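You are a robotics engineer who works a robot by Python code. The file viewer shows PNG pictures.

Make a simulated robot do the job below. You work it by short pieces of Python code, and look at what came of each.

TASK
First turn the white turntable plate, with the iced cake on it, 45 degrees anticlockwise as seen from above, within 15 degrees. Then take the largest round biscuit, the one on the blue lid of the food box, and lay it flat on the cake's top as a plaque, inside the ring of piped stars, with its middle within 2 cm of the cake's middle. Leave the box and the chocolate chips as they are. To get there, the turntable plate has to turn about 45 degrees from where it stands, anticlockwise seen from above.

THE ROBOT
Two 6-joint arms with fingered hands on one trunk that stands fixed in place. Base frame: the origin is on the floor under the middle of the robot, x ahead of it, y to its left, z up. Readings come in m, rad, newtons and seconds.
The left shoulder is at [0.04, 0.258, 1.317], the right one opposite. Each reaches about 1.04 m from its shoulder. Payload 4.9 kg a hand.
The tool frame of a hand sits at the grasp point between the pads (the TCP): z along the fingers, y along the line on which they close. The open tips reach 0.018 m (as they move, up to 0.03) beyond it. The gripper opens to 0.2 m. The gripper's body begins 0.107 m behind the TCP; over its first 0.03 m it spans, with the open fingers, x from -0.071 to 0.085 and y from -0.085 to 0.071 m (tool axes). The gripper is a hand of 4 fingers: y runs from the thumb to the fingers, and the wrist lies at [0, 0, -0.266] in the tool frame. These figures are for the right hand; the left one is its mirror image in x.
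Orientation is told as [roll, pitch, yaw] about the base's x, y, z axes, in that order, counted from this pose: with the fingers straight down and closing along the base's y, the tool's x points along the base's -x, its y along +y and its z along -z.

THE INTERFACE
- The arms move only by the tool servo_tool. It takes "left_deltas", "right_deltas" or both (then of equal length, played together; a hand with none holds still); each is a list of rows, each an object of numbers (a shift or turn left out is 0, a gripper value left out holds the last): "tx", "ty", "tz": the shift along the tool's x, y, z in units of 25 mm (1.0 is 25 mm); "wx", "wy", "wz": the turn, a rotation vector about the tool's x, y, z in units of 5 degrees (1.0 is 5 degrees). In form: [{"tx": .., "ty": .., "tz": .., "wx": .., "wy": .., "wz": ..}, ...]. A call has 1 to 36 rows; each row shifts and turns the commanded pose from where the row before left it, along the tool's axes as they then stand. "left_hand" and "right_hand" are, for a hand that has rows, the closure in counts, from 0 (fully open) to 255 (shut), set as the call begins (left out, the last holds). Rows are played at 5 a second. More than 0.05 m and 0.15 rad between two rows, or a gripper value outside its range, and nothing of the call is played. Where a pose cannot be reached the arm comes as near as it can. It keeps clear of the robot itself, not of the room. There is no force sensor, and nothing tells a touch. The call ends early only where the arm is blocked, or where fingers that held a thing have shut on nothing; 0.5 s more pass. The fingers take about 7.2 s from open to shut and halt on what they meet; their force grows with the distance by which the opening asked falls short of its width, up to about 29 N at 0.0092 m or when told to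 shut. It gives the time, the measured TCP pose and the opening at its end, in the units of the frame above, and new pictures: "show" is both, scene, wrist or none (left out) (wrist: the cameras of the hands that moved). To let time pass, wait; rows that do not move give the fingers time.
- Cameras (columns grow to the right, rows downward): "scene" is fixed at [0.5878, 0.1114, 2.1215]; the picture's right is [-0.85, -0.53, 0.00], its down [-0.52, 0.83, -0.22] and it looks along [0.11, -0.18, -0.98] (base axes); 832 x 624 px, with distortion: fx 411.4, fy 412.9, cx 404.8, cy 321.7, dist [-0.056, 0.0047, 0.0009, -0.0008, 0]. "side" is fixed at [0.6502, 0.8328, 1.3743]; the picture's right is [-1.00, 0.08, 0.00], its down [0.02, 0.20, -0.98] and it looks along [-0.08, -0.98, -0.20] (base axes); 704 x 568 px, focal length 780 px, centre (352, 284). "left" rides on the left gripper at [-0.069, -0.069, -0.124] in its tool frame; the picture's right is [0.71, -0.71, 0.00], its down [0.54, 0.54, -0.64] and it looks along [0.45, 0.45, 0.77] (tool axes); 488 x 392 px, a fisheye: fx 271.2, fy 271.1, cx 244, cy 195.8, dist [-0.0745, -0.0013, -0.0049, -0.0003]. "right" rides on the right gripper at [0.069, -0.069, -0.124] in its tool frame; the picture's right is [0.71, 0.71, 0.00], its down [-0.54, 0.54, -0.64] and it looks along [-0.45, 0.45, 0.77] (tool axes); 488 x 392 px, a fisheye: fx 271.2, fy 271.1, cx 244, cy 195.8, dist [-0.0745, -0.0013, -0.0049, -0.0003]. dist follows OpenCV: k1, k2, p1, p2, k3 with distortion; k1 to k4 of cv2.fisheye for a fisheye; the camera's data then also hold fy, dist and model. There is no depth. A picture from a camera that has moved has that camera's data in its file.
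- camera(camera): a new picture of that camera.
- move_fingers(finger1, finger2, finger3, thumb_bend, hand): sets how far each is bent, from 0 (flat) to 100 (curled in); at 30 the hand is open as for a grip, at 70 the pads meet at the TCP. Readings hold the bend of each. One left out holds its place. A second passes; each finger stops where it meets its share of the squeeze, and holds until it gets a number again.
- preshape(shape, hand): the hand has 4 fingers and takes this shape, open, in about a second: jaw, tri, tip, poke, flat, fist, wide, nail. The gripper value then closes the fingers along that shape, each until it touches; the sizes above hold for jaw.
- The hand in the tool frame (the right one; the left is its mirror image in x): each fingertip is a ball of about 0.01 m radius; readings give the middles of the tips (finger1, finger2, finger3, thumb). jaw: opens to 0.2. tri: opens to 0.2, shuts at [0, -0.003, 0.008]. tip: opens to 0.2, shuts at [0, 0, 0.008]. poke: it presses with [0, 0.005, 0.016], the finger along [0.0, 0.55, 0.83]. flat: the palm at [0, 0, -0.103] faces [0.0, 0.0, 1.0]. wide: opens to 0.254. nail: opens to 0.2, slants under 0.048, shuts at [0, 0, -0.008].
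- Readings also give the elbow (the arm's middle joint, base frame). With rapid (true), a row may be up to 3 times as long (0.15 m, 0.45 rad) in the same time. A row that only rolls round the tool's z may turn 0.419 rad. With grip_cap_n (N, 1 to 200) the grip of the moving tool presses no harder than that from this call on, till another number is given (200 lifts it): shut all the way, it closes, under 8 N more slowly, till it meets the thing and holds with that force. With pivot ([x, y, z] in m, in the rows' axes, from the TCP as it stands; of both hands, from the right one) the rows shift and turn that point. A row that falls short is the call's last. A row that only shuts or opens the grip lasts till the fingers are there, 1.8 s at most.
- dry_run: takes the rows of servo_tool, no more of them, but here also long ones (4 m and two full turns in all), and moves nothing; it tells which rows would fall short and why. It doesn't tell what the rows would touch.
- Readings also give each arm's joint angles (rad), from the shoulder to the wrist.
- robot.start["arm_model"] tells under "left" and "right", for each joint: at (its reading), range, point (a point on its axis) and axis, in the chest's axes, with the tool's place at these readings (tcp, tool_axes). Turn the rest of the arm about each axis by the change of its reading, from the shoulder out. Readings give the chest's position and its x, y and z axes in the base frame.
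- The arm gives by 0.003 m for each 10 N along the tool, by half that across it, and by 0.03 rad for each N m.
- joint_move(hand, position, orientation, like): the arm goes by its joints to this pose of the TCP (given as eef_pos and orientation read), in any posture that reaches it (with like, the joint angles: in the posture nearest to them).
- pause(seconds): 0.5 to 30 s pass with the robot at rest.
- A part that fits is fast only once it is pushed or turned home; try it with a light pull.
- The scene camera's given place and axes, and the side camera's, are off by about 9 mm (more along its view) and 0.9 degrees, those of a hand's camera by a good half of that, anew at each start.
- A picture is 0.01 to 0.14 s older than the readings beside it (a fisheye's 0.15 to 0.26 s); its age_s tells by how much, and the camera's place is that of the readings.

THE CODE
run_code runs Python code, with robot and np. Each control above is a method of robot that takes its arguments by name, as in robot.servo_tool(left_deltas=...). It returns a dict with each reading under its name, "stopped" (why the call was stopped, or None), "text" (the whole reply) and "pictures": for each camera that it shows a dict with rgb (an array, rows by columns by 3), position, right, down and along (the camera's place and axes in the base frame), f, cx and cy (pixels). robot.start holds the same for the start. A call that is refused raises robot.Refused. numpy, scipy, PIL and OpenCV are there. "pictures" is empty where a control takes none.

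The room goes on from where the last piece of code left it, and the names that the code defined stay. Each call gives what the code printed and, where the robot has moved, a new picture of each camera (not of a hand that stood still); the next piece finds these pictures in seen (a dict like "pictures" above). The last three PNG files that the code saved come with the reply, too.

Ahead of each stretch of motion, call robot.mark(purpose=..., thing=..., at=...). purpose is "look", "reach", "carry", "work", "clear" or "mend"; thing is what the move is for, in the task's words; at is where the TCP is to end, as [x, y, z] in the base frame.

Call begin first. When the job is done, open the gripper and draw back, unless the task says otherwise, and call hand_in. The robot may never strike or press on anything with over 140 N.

Request:
begin()

```text
The code runs in /workdir/runs/start0.
clock: 0.0
left_eef_pos: [0.4441, 0.4059, 1.1999]
left_orientation: [-0.001, -0.001, 0.0]
left_gripper_width: 0.1997
left_shape: jaw
left_bend: [30.0, 30.0, 30.0, 30.0]
left_fingertips: [[-0.1104, 0.0002, 0.0076], [0.0001, 0.1102, 0.0081], [0.1101, -0.0005, 0.0084], [0.0002, -0.1095, 0.0082]]
left_joint angles: [-0.024, 2.395, 0.0, 2.054, -1.222, 1.419, -1.63]
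left_elbow: [0.079, 0.5125, 1.5888]
right_eef_pos: [0.3514, -0.3997, 1.2447]
right_orientation: [-0.001, 0.001, -0.461]
right_gripper_width: 0.1997
right_shape: jaw
right_bend: [30.0, 30.0, 30.0, 30.0]
right_fingertips: [[0.1093, 0.0, 0.0076], [0.0, 0.1098, 0.0081], [-0.1084, 0.0006, 0.008], [-0.0004, -0.1095, 0.0082]]
right_joint angles: [0.424, 1.902, 0.0, 2.246, -1.778, 2.11, 1.948]
right_elbow: [0.0188, -0.6116, 1.4404]
chest position: [-0.0007, -0.0001, 1.3175]
chest axes: [[1.0, 0.0, 0.0], [0.0, 1.0, 0.0], [0.0, 0.0, 1.0]]
at 0 s; pictures: scene, right, left, side
```

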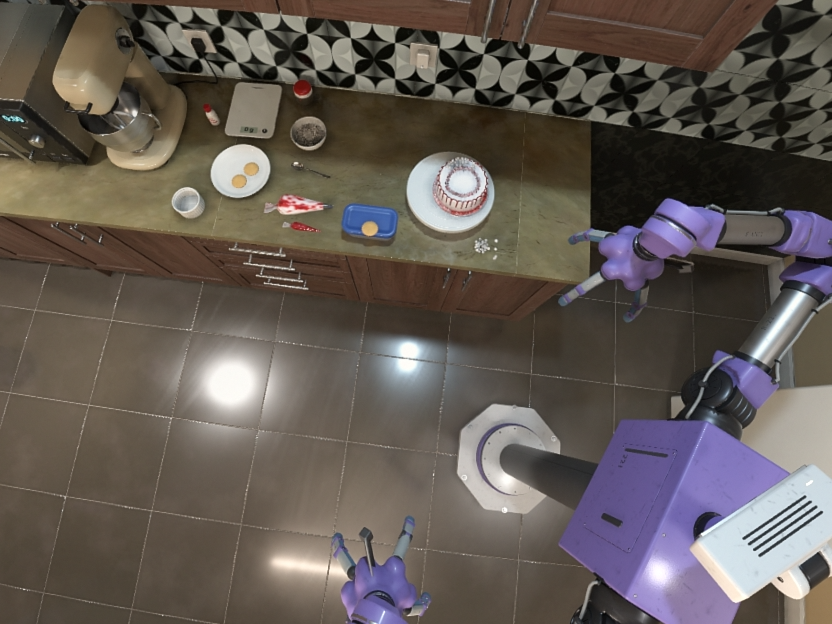

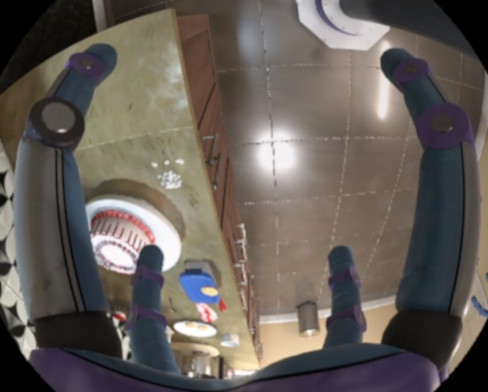

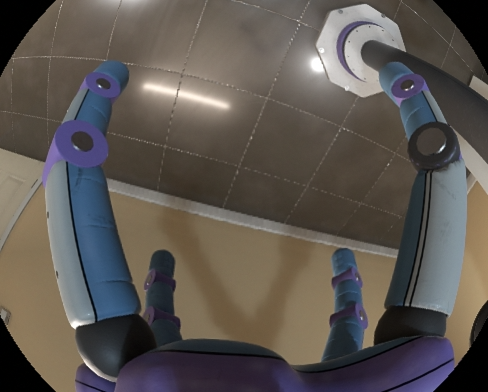

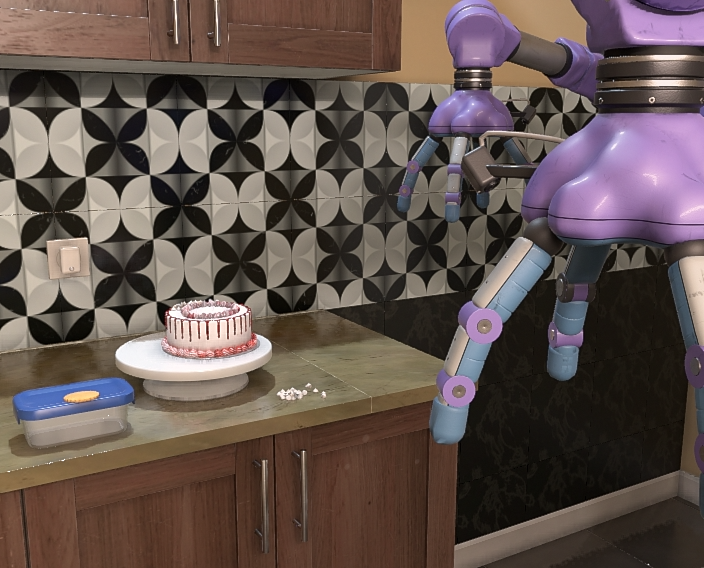

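```python
import cv2, json
from PIL import Image
S=robot.start
print(S.keys())
print(S['arm_model'])
P=S['pictures']
for k,p in P.items():
    print(k,{a:b for a,b in p.items() if a!='rgb'})
def crop(p,x0,y0,x1,y1,s,name,grid=0):
    im=p['rgb'] if isinstance(p,dict) else p
    c=cv2.resize(np.ascontiguousarray(im[y0:y1,x0:x1]),None,fx=s,fy=s,interpolation=cv2.INTER_CUBIC)
    if grid:
        for x in range((x0//grid+1)*grid,x1,grid):
            X=int((x-x0+.5)*s); cv2.line(c,(X,0),(X,8),(0,255,0),1); cv2.putText(c,str(x),(X-12,20),0,.4,(0,255,0))
        for y in range((y0//grid+1)*grid,y1,grid):
            Y=int((y-y0+.5)*s); cv2.line(c,(0,Y),(8,Y),(0,255,0),1); cv2.putText(c,str(y),(10,Y+4),0,.4,(0,255,0))
    Image.fromarray(c).save(name)
crop(P['scene'],330,135,530,275,6,'a.png',10)
crop(P['side'],0,270,340,470,4,'b.png',20)
crop(P['right'],60,140,260,340,5,'c.png',20)
```

```text
dict_keys(['stopped', 'text', 'clock', 'left_eef_pos', 'left_orientation', 'left_gripper_width', 'left_shape', 'left_bend', 'left_fingertips', 'left_joint angles', 'left_elbow', 'right_eef_pos', 'right_orientation', 'right_gripper_width', 'right_shape', 'right_bend', 'right_fingertips', 'right_joint angles', 'right_elbow', 'chest position', 'chest axes', 'pictures', 'arm_model'])
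{'left': {'at': [-0.02461, 2.39494, 0.0, 2.05443, -1.22243, 1.41983, -1.63084], 'range': [[-1.15192, 2.96706], [-0.40143, 2.56563], [0.0, 0.0], [0.03491, 2.51327], [-2.86234, 2.86234], [-2.86234, 2.86234], [-3.00197, 3.00197]], 'point': [[0.04, 0.1816, 0.0], [0.04, 0.2581, 0.0], [0.042, 0.3341, 0.0821], [0.0795, 0.5116, 0.273], [0.2068, 0.491, 0.2477], [0.444, 0.4056, 0.1495], [0.444, 0.4056, 0.0945]], 'axis': [[0.0, -1.0, 0.0], [0.9997, 0.0, -0.0245], [0.0, 0.0, 0.0], [-0.0167, 0.7339, -0.679], [-0.8766, 0.3159, 0.3629], [-0.052, 0.8643, 0.5002], [-0.0001, -0.0001, 1.0]], 'slides': [False, False, False, False, False, False, False], 'tcp': [0.444, 0.4056, -0.1162], 'tool_axes': [[-1.0, 0.0, -0.0001], [0.0, 1.0, 0.0001], [0.0001, 0.0001, -1.0]]}, 'right': {'at': [0.42342, 1.90189, 0.0, 2.24624, -1.77867, 2.1108, 1.94709], 'range': [[-1.15192, 2.96706], [-0.40143, 2.56563], [0.0, 0.0], [0.03491, 2.51327], [-2.86234, 2.86234], [-2.86234, 2.86234], [-3.00197, 3.00197]], 'point': [[0.04, -0.1817, 0.0], [0.04, -0.2581, 0.0], [0.0251, -0.364, 0.0332], [0.02, -0.611, 0.124], [0.1365, -0.5599, 0.1573], [0.3516, -0.3999, 0.1939], [0.3516, -0.3999, 0.1389]], 'axis': [[0.0, -1.0, 0.0], [-0.9117, 0.0, -0.4109], [0.0, 0.0, 0.0], [-0.3886, 0.3251, 0.8622], [0.795, 0.5913, 0.1353], [0.0724, 0.863, -0.5001], [-0.0001, 0.0001, -1.0]], 'slides': [False, False, False, False, False, False, False], 'tcp': [0.3515, -0.3999, -0.0718], 'tool_axes': [[-0.896, 0.444, 0.0002], [0.444, 0.896, 0.0], [-0.0001, 0.0001, -1.0]]}}
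scene {'position': array([0.5878, 0.1114, 2.1215]), 'right': array([-0.8495, -0.5276,  0.    ]), 'down': array([-0.5151,  0.8294, -0.2164]), 'along': array([ 0.1141, -0.1838, -0.9763]), 'f': 411.4, 'cx': 404.8, 'cy': 321.7, 'fy': 412.9, 'dist': array([-0.056 ,  0.0047,  0.0009, -0.0008,  0.    ]), 'model': 'radial', 'age_s': 0.034}
right {'position': array([ 0.2583, -0.4303,  1.3683]), 'right': array([-0.3213,  0.9469, -0.    ]), 'down': array([0.7259, 0.2464, 0.6422]), 'along': array([ 0.6081,  0.2063, -0.7666]), 'f': 271.2, 'cx': 244.0, 'cy': 195.8, 'fy': 271.1, 'dist': array([-0.0745, -0.0013, -0.0049, -0.0003]), 'model': 'fisheye', 'age_s': 0.203}
left {'position': array([0.5127, 0.3361, 1.3242]), 'right': array([-7.062e-01, -7.080e-01, -5.000e-04]), 'down': array([-0.5425,  0.5405,  0.6431]), 'along': array([-0.4551,  0.4545, -0.7658]), 'f': 271.2, 'cx': 244.0, 'cy': 195.8, 'fy': 271.1, 'dist': array([-0.0745, -0.0013, -0.0049, -0.0003]), 'model': 'fisheye', 'age_s': 0.186}
side {'position': array([0.6502, 0.8328, 1.3743]), 'right': array([-0.9967,  0.0816,  0.    ]), 'down': array([ 0.0165,  0.2021, -0.9792]), 'along': array([-0.0799, -0.976 , -0.2028]), 'f': 780.3, 'cx': 352.0, 'cy': 284.0, 'age_s': 0.026}
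at 0 s; pictures: a.png, b.png, c.png
```

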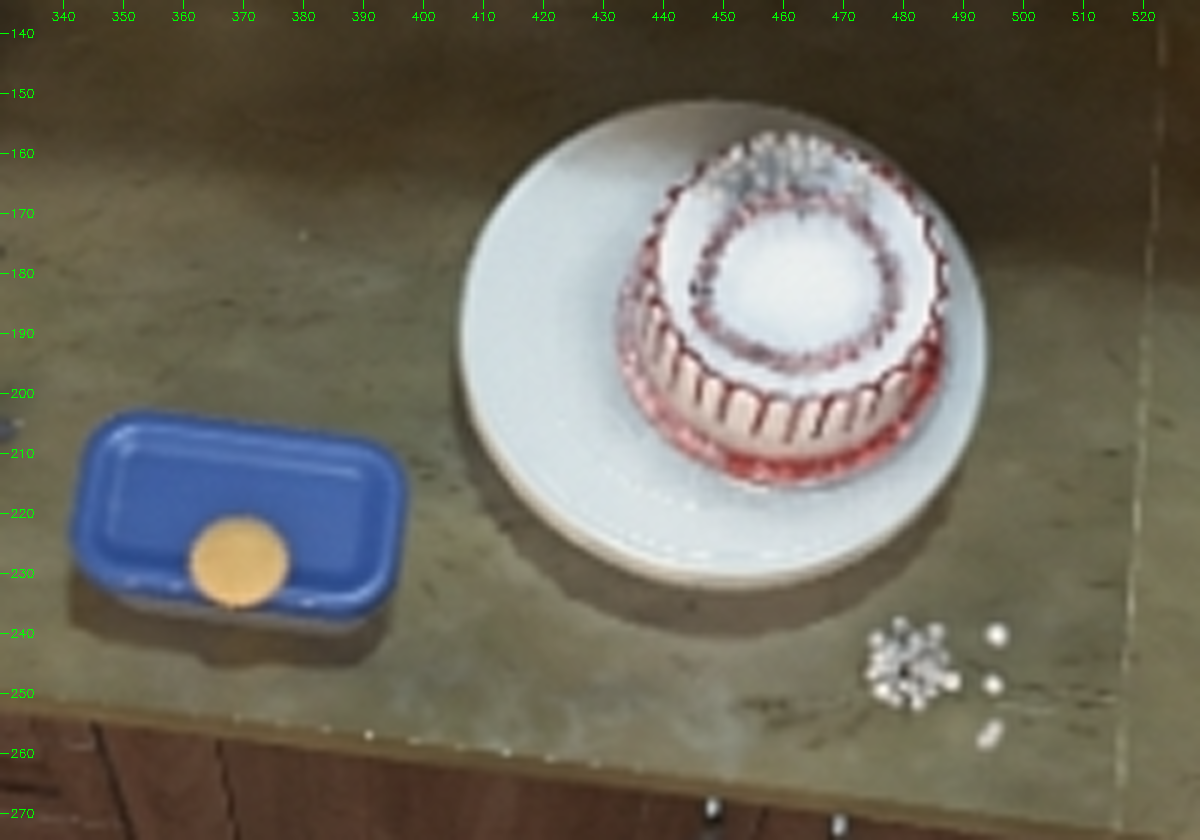

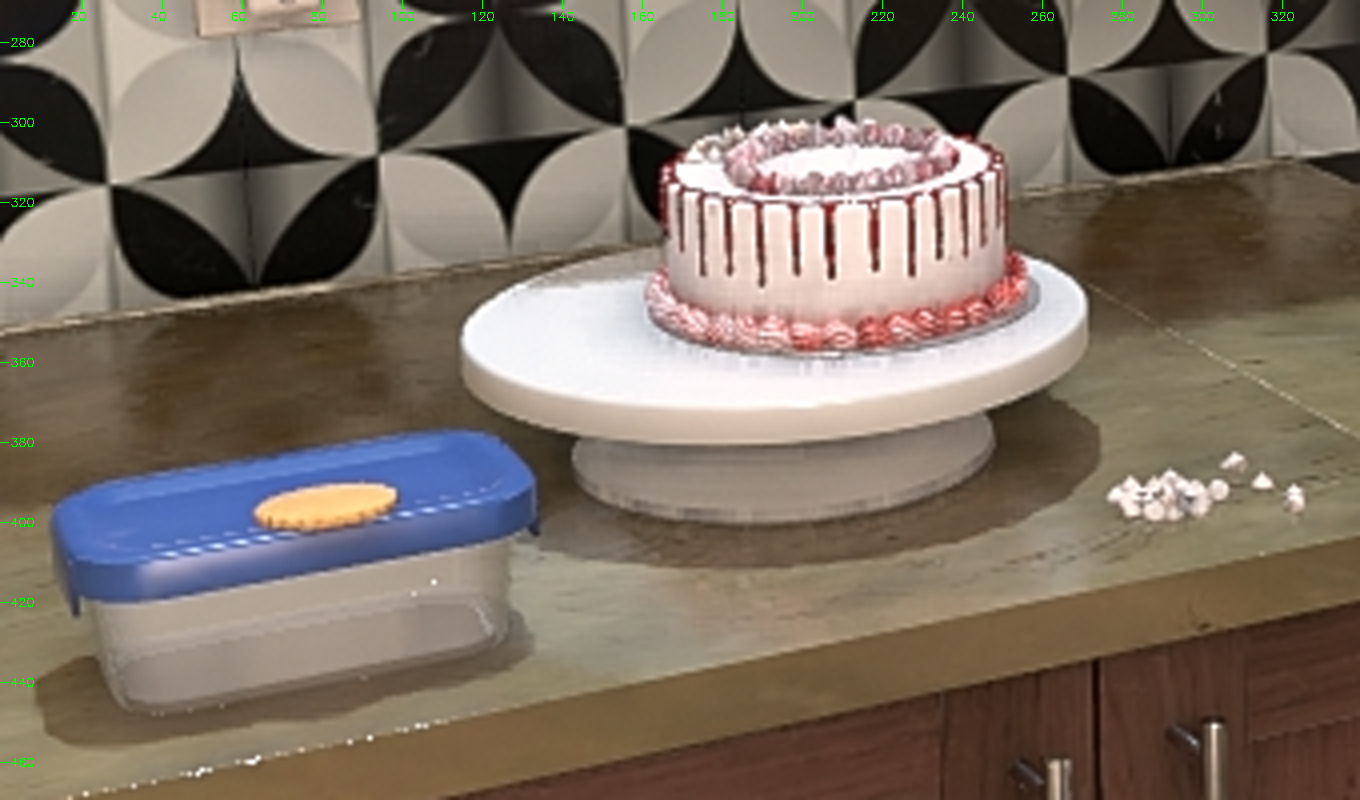

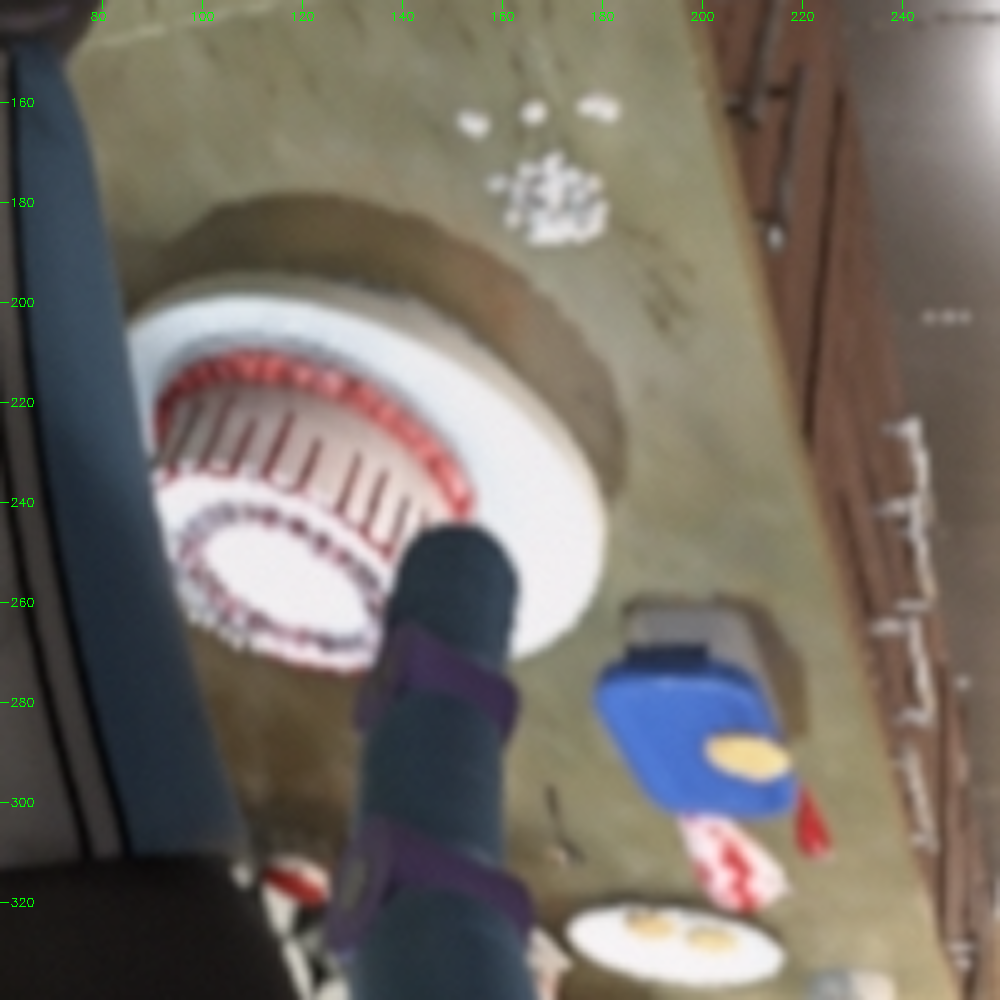

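```python
from scipy.spatial.transform import Rotation as Ro
from scipy.optimize import least_squares
def camR(p): return np.array([p['right'],p['down'],p['along']],float)
def proj(p,X):
    X=np.atleast_2d(np.array(X,float)); c=(X-p['position'])@camR(p).T
    fx=p['f'];fy=p.get('fy',fx);m=p.get('model')
    if m=='fisheye':
        r=np.hypot(c[:,0],c[:,1]);th=np.arctan2(r,c[:,2]);k=p['dist']
        td=th*(1+k[0]*th**2+k[1]*th**4+k[2]*th**6+k[3]*th**8)
        x=c[:,0]/r*td;y=c[:,1]/r*td
    else:
        x=c[:,0]/c[:,2];y=c[:,1]/c[:,2]
        if m=='radial':
            k1,k2,p1,p2,k3=p['dist'];r2=x*x+y*y;d=1+k1*r2+k2*r2**2+k3*r2**3
            x,y=x*d+2*p1*x*y+p2*(r2+2*x*x),y*d+p1*(r2+2*y*y)+2*p2*x*y
    return np.c_[fx*x+p['cx'],fy*y+p['cy']]
def ray(p,uv):
    fx=p['f'];fy=p.get('fy',fx);m=p.get('model')
    K=np.array([[fx,0,p['cx']],[0,fy,p['cy']],[0,0,1.]]);u=np.array(uv,float).reshape(1,1,2)
    if m=='fisheye': x=cv2.fisheye.undistortPoints(u,K,np.array(p['dist'],float))[0,0]
    elif m=='radial': x=cv2.undistortPoints(u,K,np.array(p['dist'],float))[0,0]
    else: x=np.array([(uv[0]-p['cx'])/fx,(uv[1]-p['cy'])/fy])
    d=np.array([x[0],x[1],1])@camR(p); return d/np.linalg.norm(d)
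def atz(p,uv,z):
    d=ray(p,uv);return p['position']+d*(z-p['position'][2])/d[2]
def tri(obs):
    A=np.zeros((3,3));b=np.zeros(3)
    for p,uv in obs:
        d=ray(p,uv);M=np.eye(3)-np.outer(d,d);A+=M;b+=M@p['position']
    X=np.linalg.solve(A,b)
    return X.round(4),[ (proj(p,X)[0]-uv).round(1) for p,uv in obs]
sc,sd,rc=P['scene'],P['side'],P['right']
print('bisc',tri([(sc,(369.3,227.8)),(sd,(81,395.5)),(rc,(209,291))]))
print('caketop',tri([(sc,(462.2,180)),(sd,(209,310.5)),(rc,(116,254))]))
print('chip1',tri([(sc,(495.5,240.2)),(sd,(308,385)),(rc,(154.3,164.3))]))
print('chip2',tri([(sc,(495,248.5)),(sd,(315,389.8)),(rc,(166.2,162))]))
print('chip3',tri([(sc,(494.5,257)),(sd,(323.3,394)),(rc,(179,161))]))
crop(sc,130,60,620,330,3,'a.png',20)
crop(sd,0,0,704,568,2,'b.png',50)
```

```text
bisc (array([ 0.9637, -0.2996,  0.9709]), [array([ 1.7, -0.7]), array([-0.9,  3.5]), array([0.5, 1.6])])
caketop (array([ 0.7948, -0.5576,  1.0321]), [array([ 2.2, -2.2]), array([0.9, 4.7]), array([1.8, 3. ])])
chip1 (array([ 0.6184, -0.5097,  0.9006]), [array([ 3.5, -2. ]), array([0.9, 5.4]), array([1.9, 4.6])])
chip2 (array([ 0.6061, -0.4845,  0.8995]), [array([ 3.5, -2.1]), array([1.2, 5.7]), array([1.7, 4.9])])
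chip3 (array([ 0.5933, -0.4573,  0.9014]), [array([ 3.5, -2. ]), array([0.8, 5.6]), array([1.8, 4.8])])
at 0 s; pictures: a.png, b.png
```

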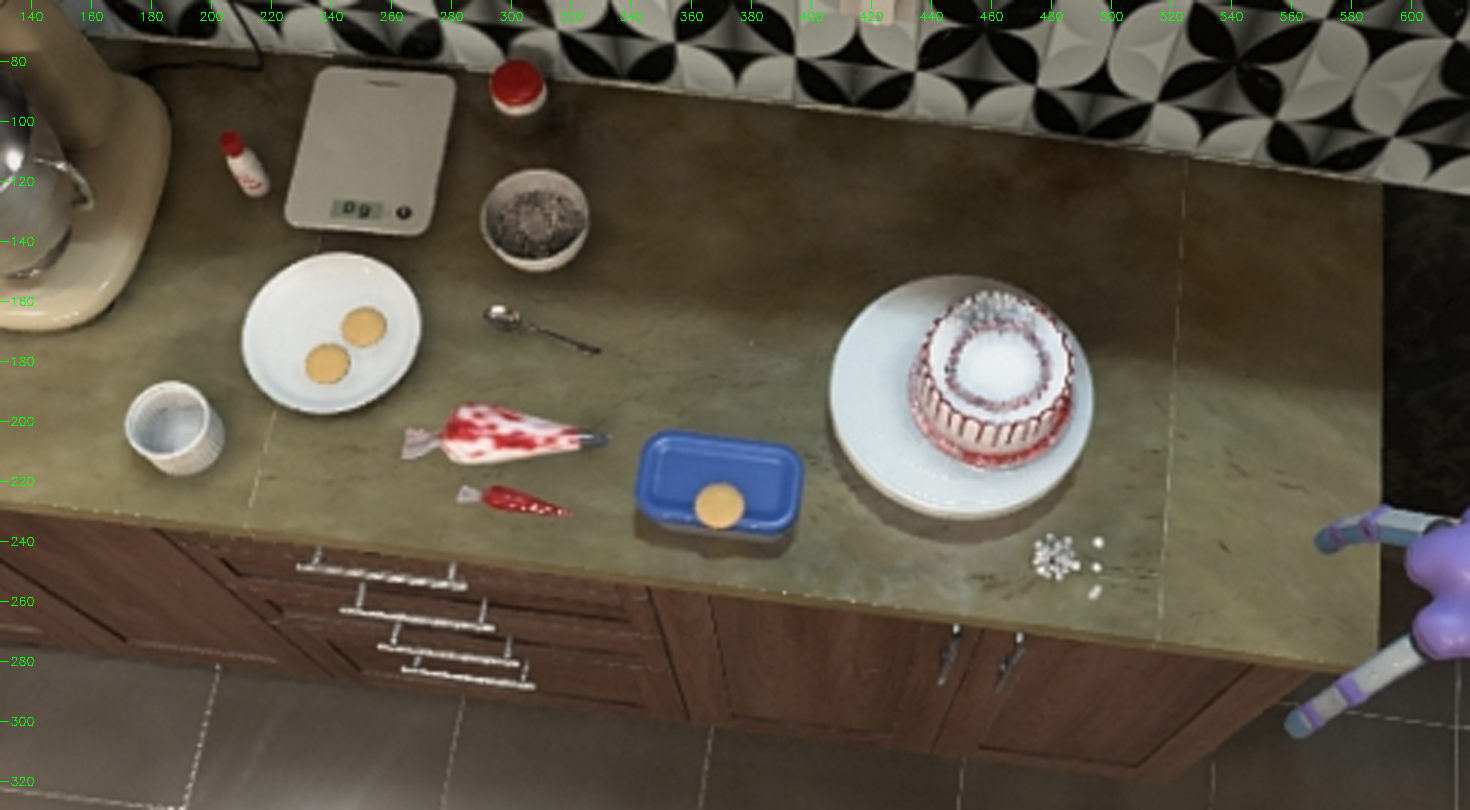

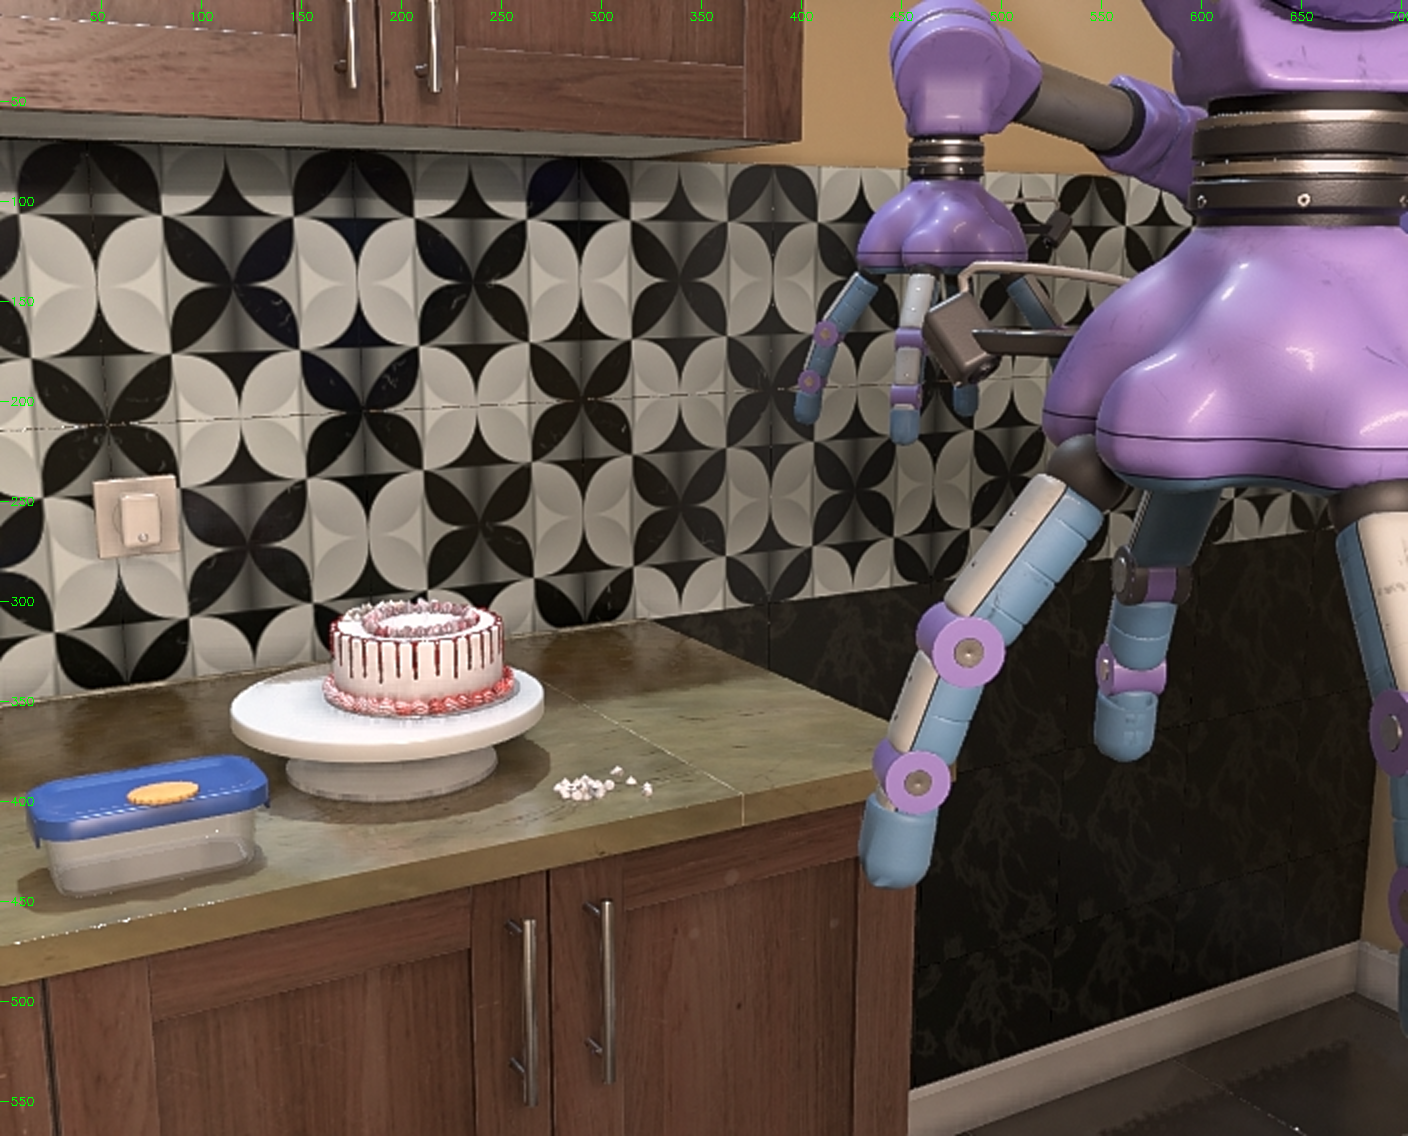

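```python
R0=np.diag([-1.,1,-1])
def Rof(rpy): return Ro.from_euler('xyz',rpy).as_matrix()@R0
def rpyof(R): return Ro.from_matrix(R@R0.T).as_euler('xyz')
def tips(r,h):
    return np.array(r[h+'_eef_pos'])+np.array(r[h+'_fingertips'])@Rof(r[h+'_orientation']).T
TL,TR=tips(S,'left'),tips(S,'right')
print(TL,TR)
def tiles(items,name,half=16,s=8,ncol=5):
    T=[]
    for it in items:
        p,uv=it[0],it[1]
        x0=int(round(uv[0]))-half;y0=int(round(uv[1]))-half
        im=cv2.copyMakeBorder(p['rgb'],100,100,100,100,cv2.BORDER_CONSTANT)
        if not(-80<x0<p['rgb'].shape[1] and -80<y0<p['rgb'].shape[0]): continue
        c=cv2.resize(im[y0+100:y0+100+2*half,x0+100:x0+100+2*half],None,fx=s,fy=s,interpolation=cv2.INTER_CUBIC)
        q=(int((uv[0]-x0+.5)*s),int((uv[1]-y0+.5)*s))
        cv2.drawMarker(c,q,(255,0,0),cv2.MARKER_CROSS,10)
        if len(it)>2: cv2.circle(c,q,int(it[2]*s),(255,255,0),1)
        cv2.putText(c,'%.1f,%.1f'%tuple(uv),(2,12),0,.45,(0,255,0))
        T.append(cv2.copyMakeBorder(c,0,0,0,0,cv2.BORDER_CONSTANT))
    while len(T)%ncol: T.append(T[0]*0)
    Image.fromarray(np.vstack([np.hstack(T[i:i+ncol]) for i in range(0,len(T),ncol)])).save(name)
def rad(p,X,r=.01): return p['f']*r/np.linalg.norm(X-p['position'])
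tiles([(sc,proj(sc,X)[0],rad(sc,X)) for X in np.r_[TL,TR]]+[(sd,proj(sd,X)[0],rad(sd,X)) for X in TR],'a.png',half=20,s=7,ncol=4)
lc=P['left']
tiles([(sd,proj(sd,X)[0],rad(sd,X)) for X in TL]+[(rc,proj(rc,X)[0],rad(rc,X)) for X in TR]+[(lc,proj(lc,X)[0],rad(lc,X)) for X in TL],'b.png',half=40,s=4,ncol=4)
crop(sd,410,300,600,460,7,'c.png',10)
```

```text
[[0.55450754 0.4060924  1.19241021]
 [0.44400821 0.51609184 1.19168971]
 [0.33400845 0.4053916  1.19139041]
 [0.44390809 0.29639185 1.19180931]] [[ 0.2534999  -0.35108201  1.23720931]
 [ 0.40023288 -0.30136588  1.23649021]
 [ 0.44874005 -0.4473873   1.23659101]
 [ 0.30303696 -0.49795072  1.23660911]]
at 0 s; pictures: a.png, b.png, c.png
```

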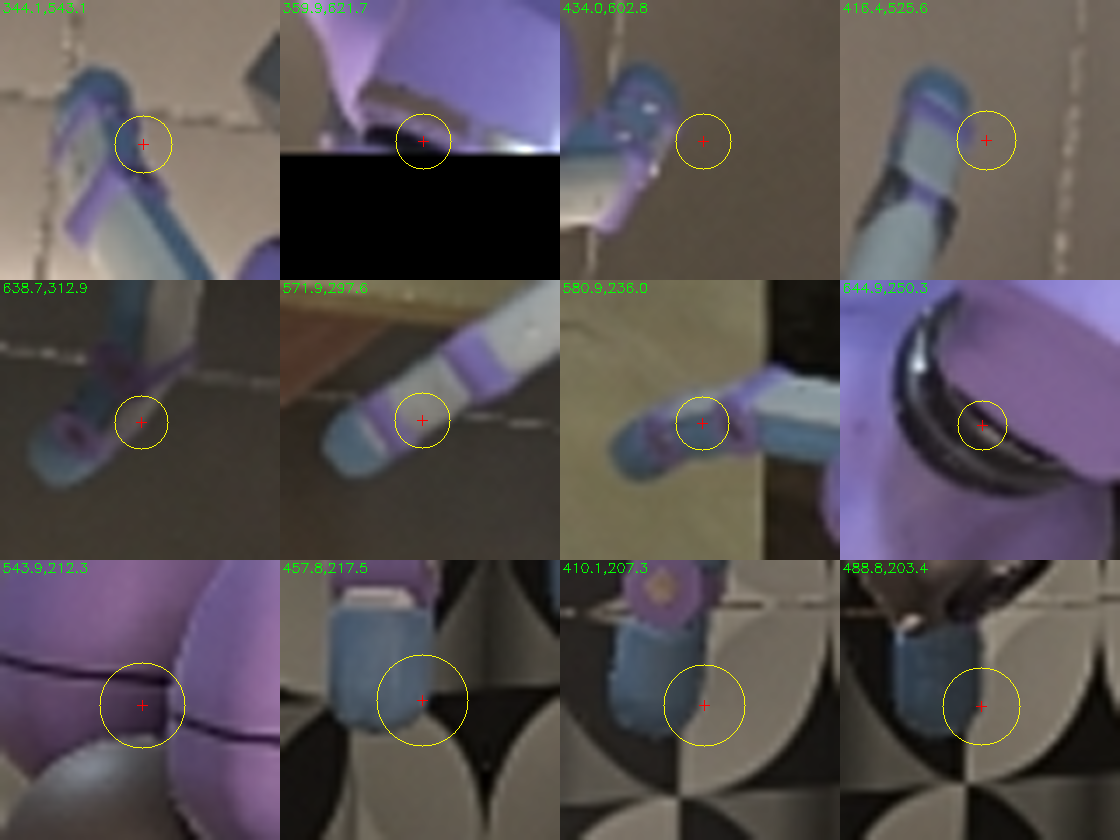

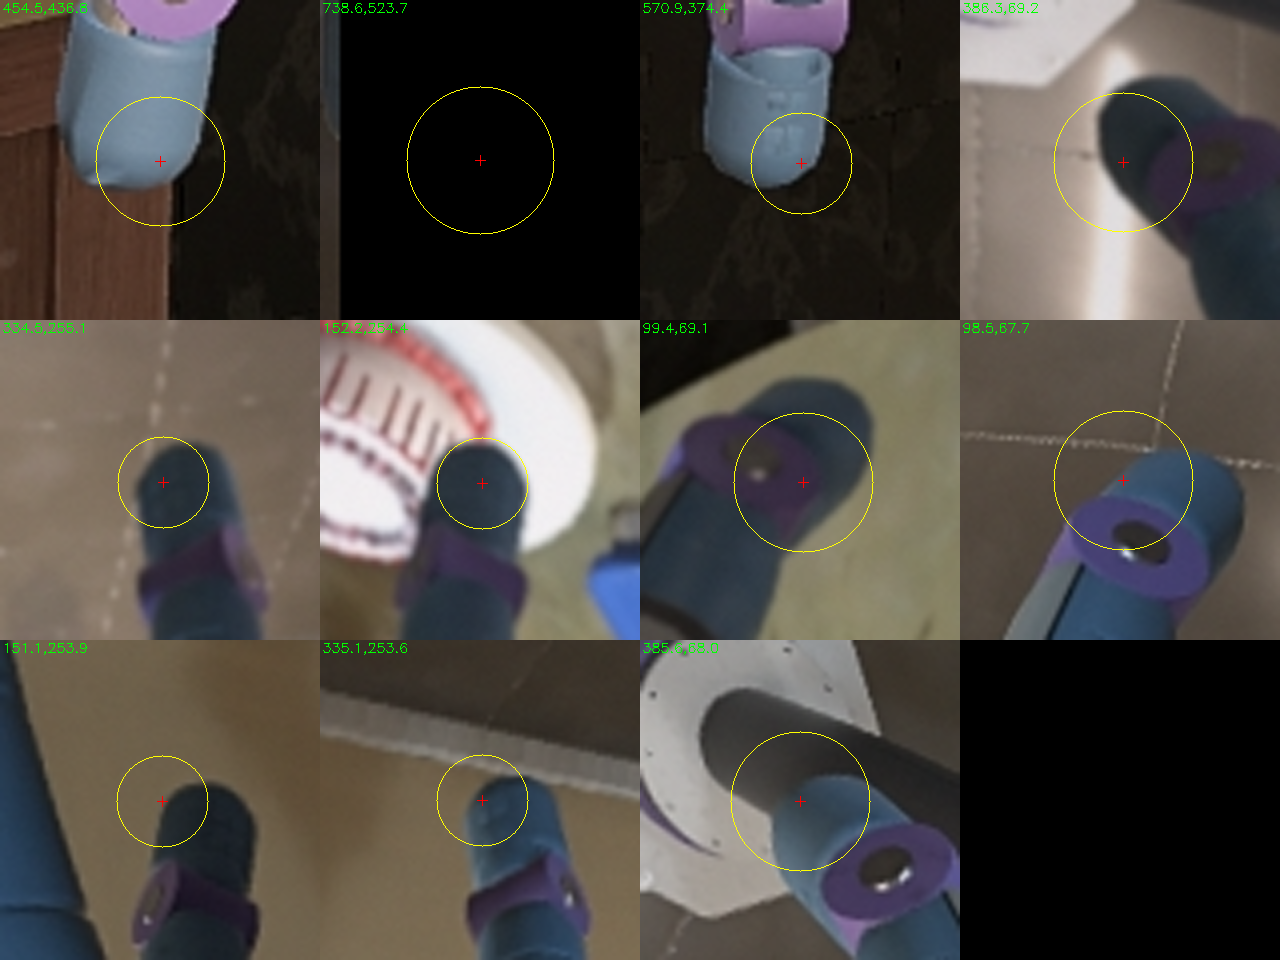

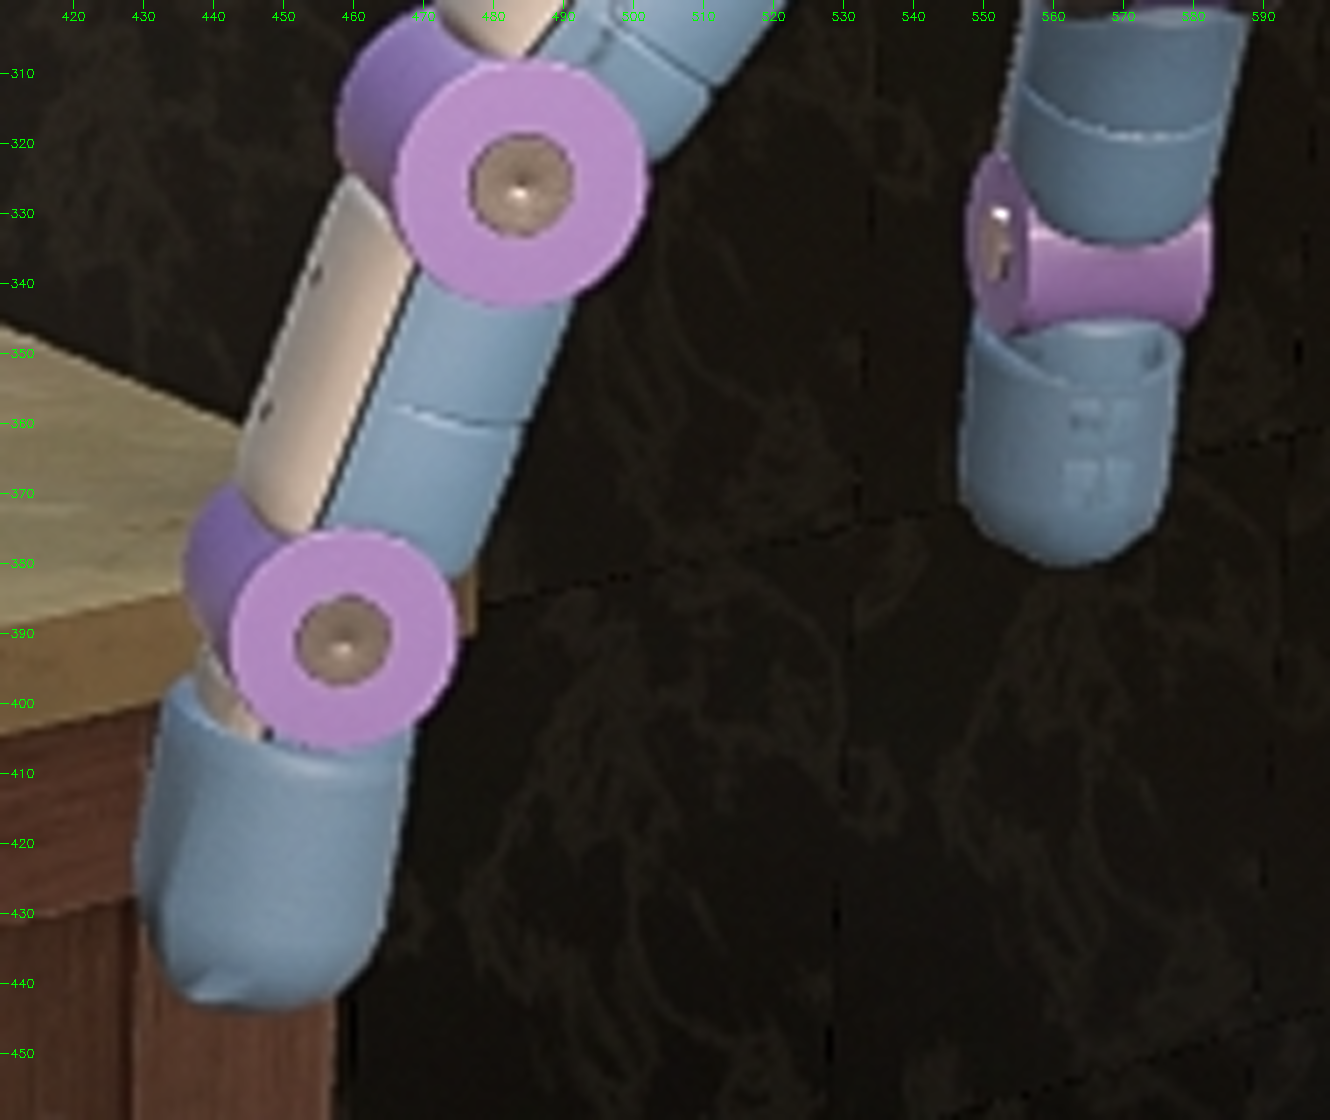

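```python
def corr(p,d):
    q=dict(p);R=camR(p); q['position']=p['position']+d[:3]@R
    R2=Ro.from_rotvec(d[3:]).as_matrix()@R
    q['right'],q['down'],q['along']=R2;return q
views={'sc':('scene',sc),'sd':('side',sd),'r0':('right',rc)}
known=[('sc',TL[0],(337.7,538.5),.7),('sc',TL[2],(425.4,595.9),.7),('sc',TL[3],(409.3,519.5),.7),
('sc',TR[0],(626.7,318.3),.7),('sc',TR[1],(561.9,301.9),.7),('sc',TR[2],(571.6,240.3),.7),
('sd',TR[1],(451.5,215.5),.8),('sd',TR[2],(402.7,206),.8),('sd',TR[3],(482.7,202.5),.8),('sd',TL[0],(447,426.5),1.5),('sd',TL[2],(562,367),1.5),
('r0',TR[0],(395.5,63.2),2.5),('r0',TR[1],(339.8,256.3),1.5),('r0',TR[2],(151.7,255.9),1.5),('r0',TR[3],(100.6,59.4),2.5)]
ties={'bisc':[('sc',(369.3,227.8)),('sd',(81,395.8)),('r0',(209,291))],
'cake':[('sc',(462.2,180)),('sd',(208,310.5)),('r0',(116,254))],
'c1':[('sc',(495.5,240.2)),('sd',(308,385)),('r0',(154.3,164.3))],
'c2':[('sc',(495,248.5)),('sd',(315,389.8)),('r0',(166.2,162))],
'c3':[('sc',(494.5,257)),('sd',(323.3,394)),('r0',(179,161))]}
cams=['scene','side','right']
def bundle(verbose=True):
    names=list(ties)
    X0=[tri([(views[v][1],uv) for v,uv in ties[n]])[0] for n in names]
    def res(x):
        D=dict(zip(cams,x[:18].reshape(3,6)));V={k:corr(p,D[c]) for k,(c,p) in views.items()}
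        r=[]
        for c in cams:
            k=.6 if c=='right' else 1
            r+=list(D[c]/(k*np.array([.006,.006,.009,.011,.011,.011])))
        for v,X,uv,s in known: r+=list((proj(V[v],X)[0]-uv)/s)
        for n,X in zip(names,x[18:].reshape(-1,3)):
            for v,uv in ties[n]: r+=list((proj(V[v],X)[0]-uv)/.6)
        return np.array(r)
    o=least_squares(res,np.r_[np.zeros(18),np.ravel(X0)],loss='soft_l1',f_scale=2)
    D=dict(zip(cams,o.x[:18].reshape(3,6)))
    sig=np.sqrt(np.diag(np.linalg.inv(o.jac.T@o.jac)))
    XX=dict(zip(names,o.x[18:].reshape(-1,3)))
    if verbose:
        for c in cams: print(c,D[c].round(4))
        print(o.fun[18:].round(1))
        for i,n in enumerate(names): print(n,XX[n].round(4),sig[18+3*i:21+3*i].round(4))
    return D,XX
D,XX=bundle()
crop(sc,400,250,640,520,5,'a.png',10)
crop(rc,150,0,420,260,5,'b.png',10)
crop(sd,0,365,150,455,9,'c.png',10)
```

```text
scene [ 0.0046 -0.0005 -0.0281 -0.0025 -0.0063  0.0125]
side [-0.0013  0.0014 -0.0438  0.0038 -0.0054 -0.0027]
right [-0.0007  0.0008  0.006   0.0007  0.0114  0.0035]
[ 1.100e+00 -2.000e+00 -5.000e-01 -1.000e-01 -5.000e-01  1.900e+00
  4.000e-01 -1.500e+00  8.000e-01 -4.000e-01  8.000e-01  2.300e+00
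 -1.400e+00  4.000e-01  2.300e+00 -2.000e-01 -2.500e+00 -8.000e-01
 -2.300e+00 -5.600e+00  1.363e+02  2.730e+01 -3.000e-01  4.000e-01
  3.000e-01 -3.000e-01  1.100e+00 -1.000e+00 -7.000e-01  1.400e+00
 -2.500e+00 -5.000e-01  9.000e-01  2.000e-01 -3.000e-01  2.000e-01
 -1.400e+00 -1.000e-01  1.500e+00  1.100e+00 -1.200e+00  1.600e+00
  3.000e-01  5.000e-01 -6.000e-01 -3.000e-01  1.000e-01 -4.000e-01
  3.000e-01  2.000e-01 -2.000e-01 -1.000e-01  0.000e+00 -1.000e-01
  3.000e-01  2.000e-01 -8.000e-01 -4.000e-01  4.000e-01 -7.000e-01]
bisc [ 0.974  -0.308   0.9615] [0.004  0.0027 0.0039]
cake [ 0.7993 -0.5701  1.0286] [0.0028 0.003  0.0032]
c1 [ 0.6168 -0.522   0.8937] [0.0022 0.0027 0.0033]
c2 [ 0.6043 -0.4965  0.8925] [0.0021 0.0025 0.0032]
c3 [ 0.591  -0.469   0.8943] [0.002  0.0024 0.0031]
at 0 s; pictures: a.png, b.png, c.png
```

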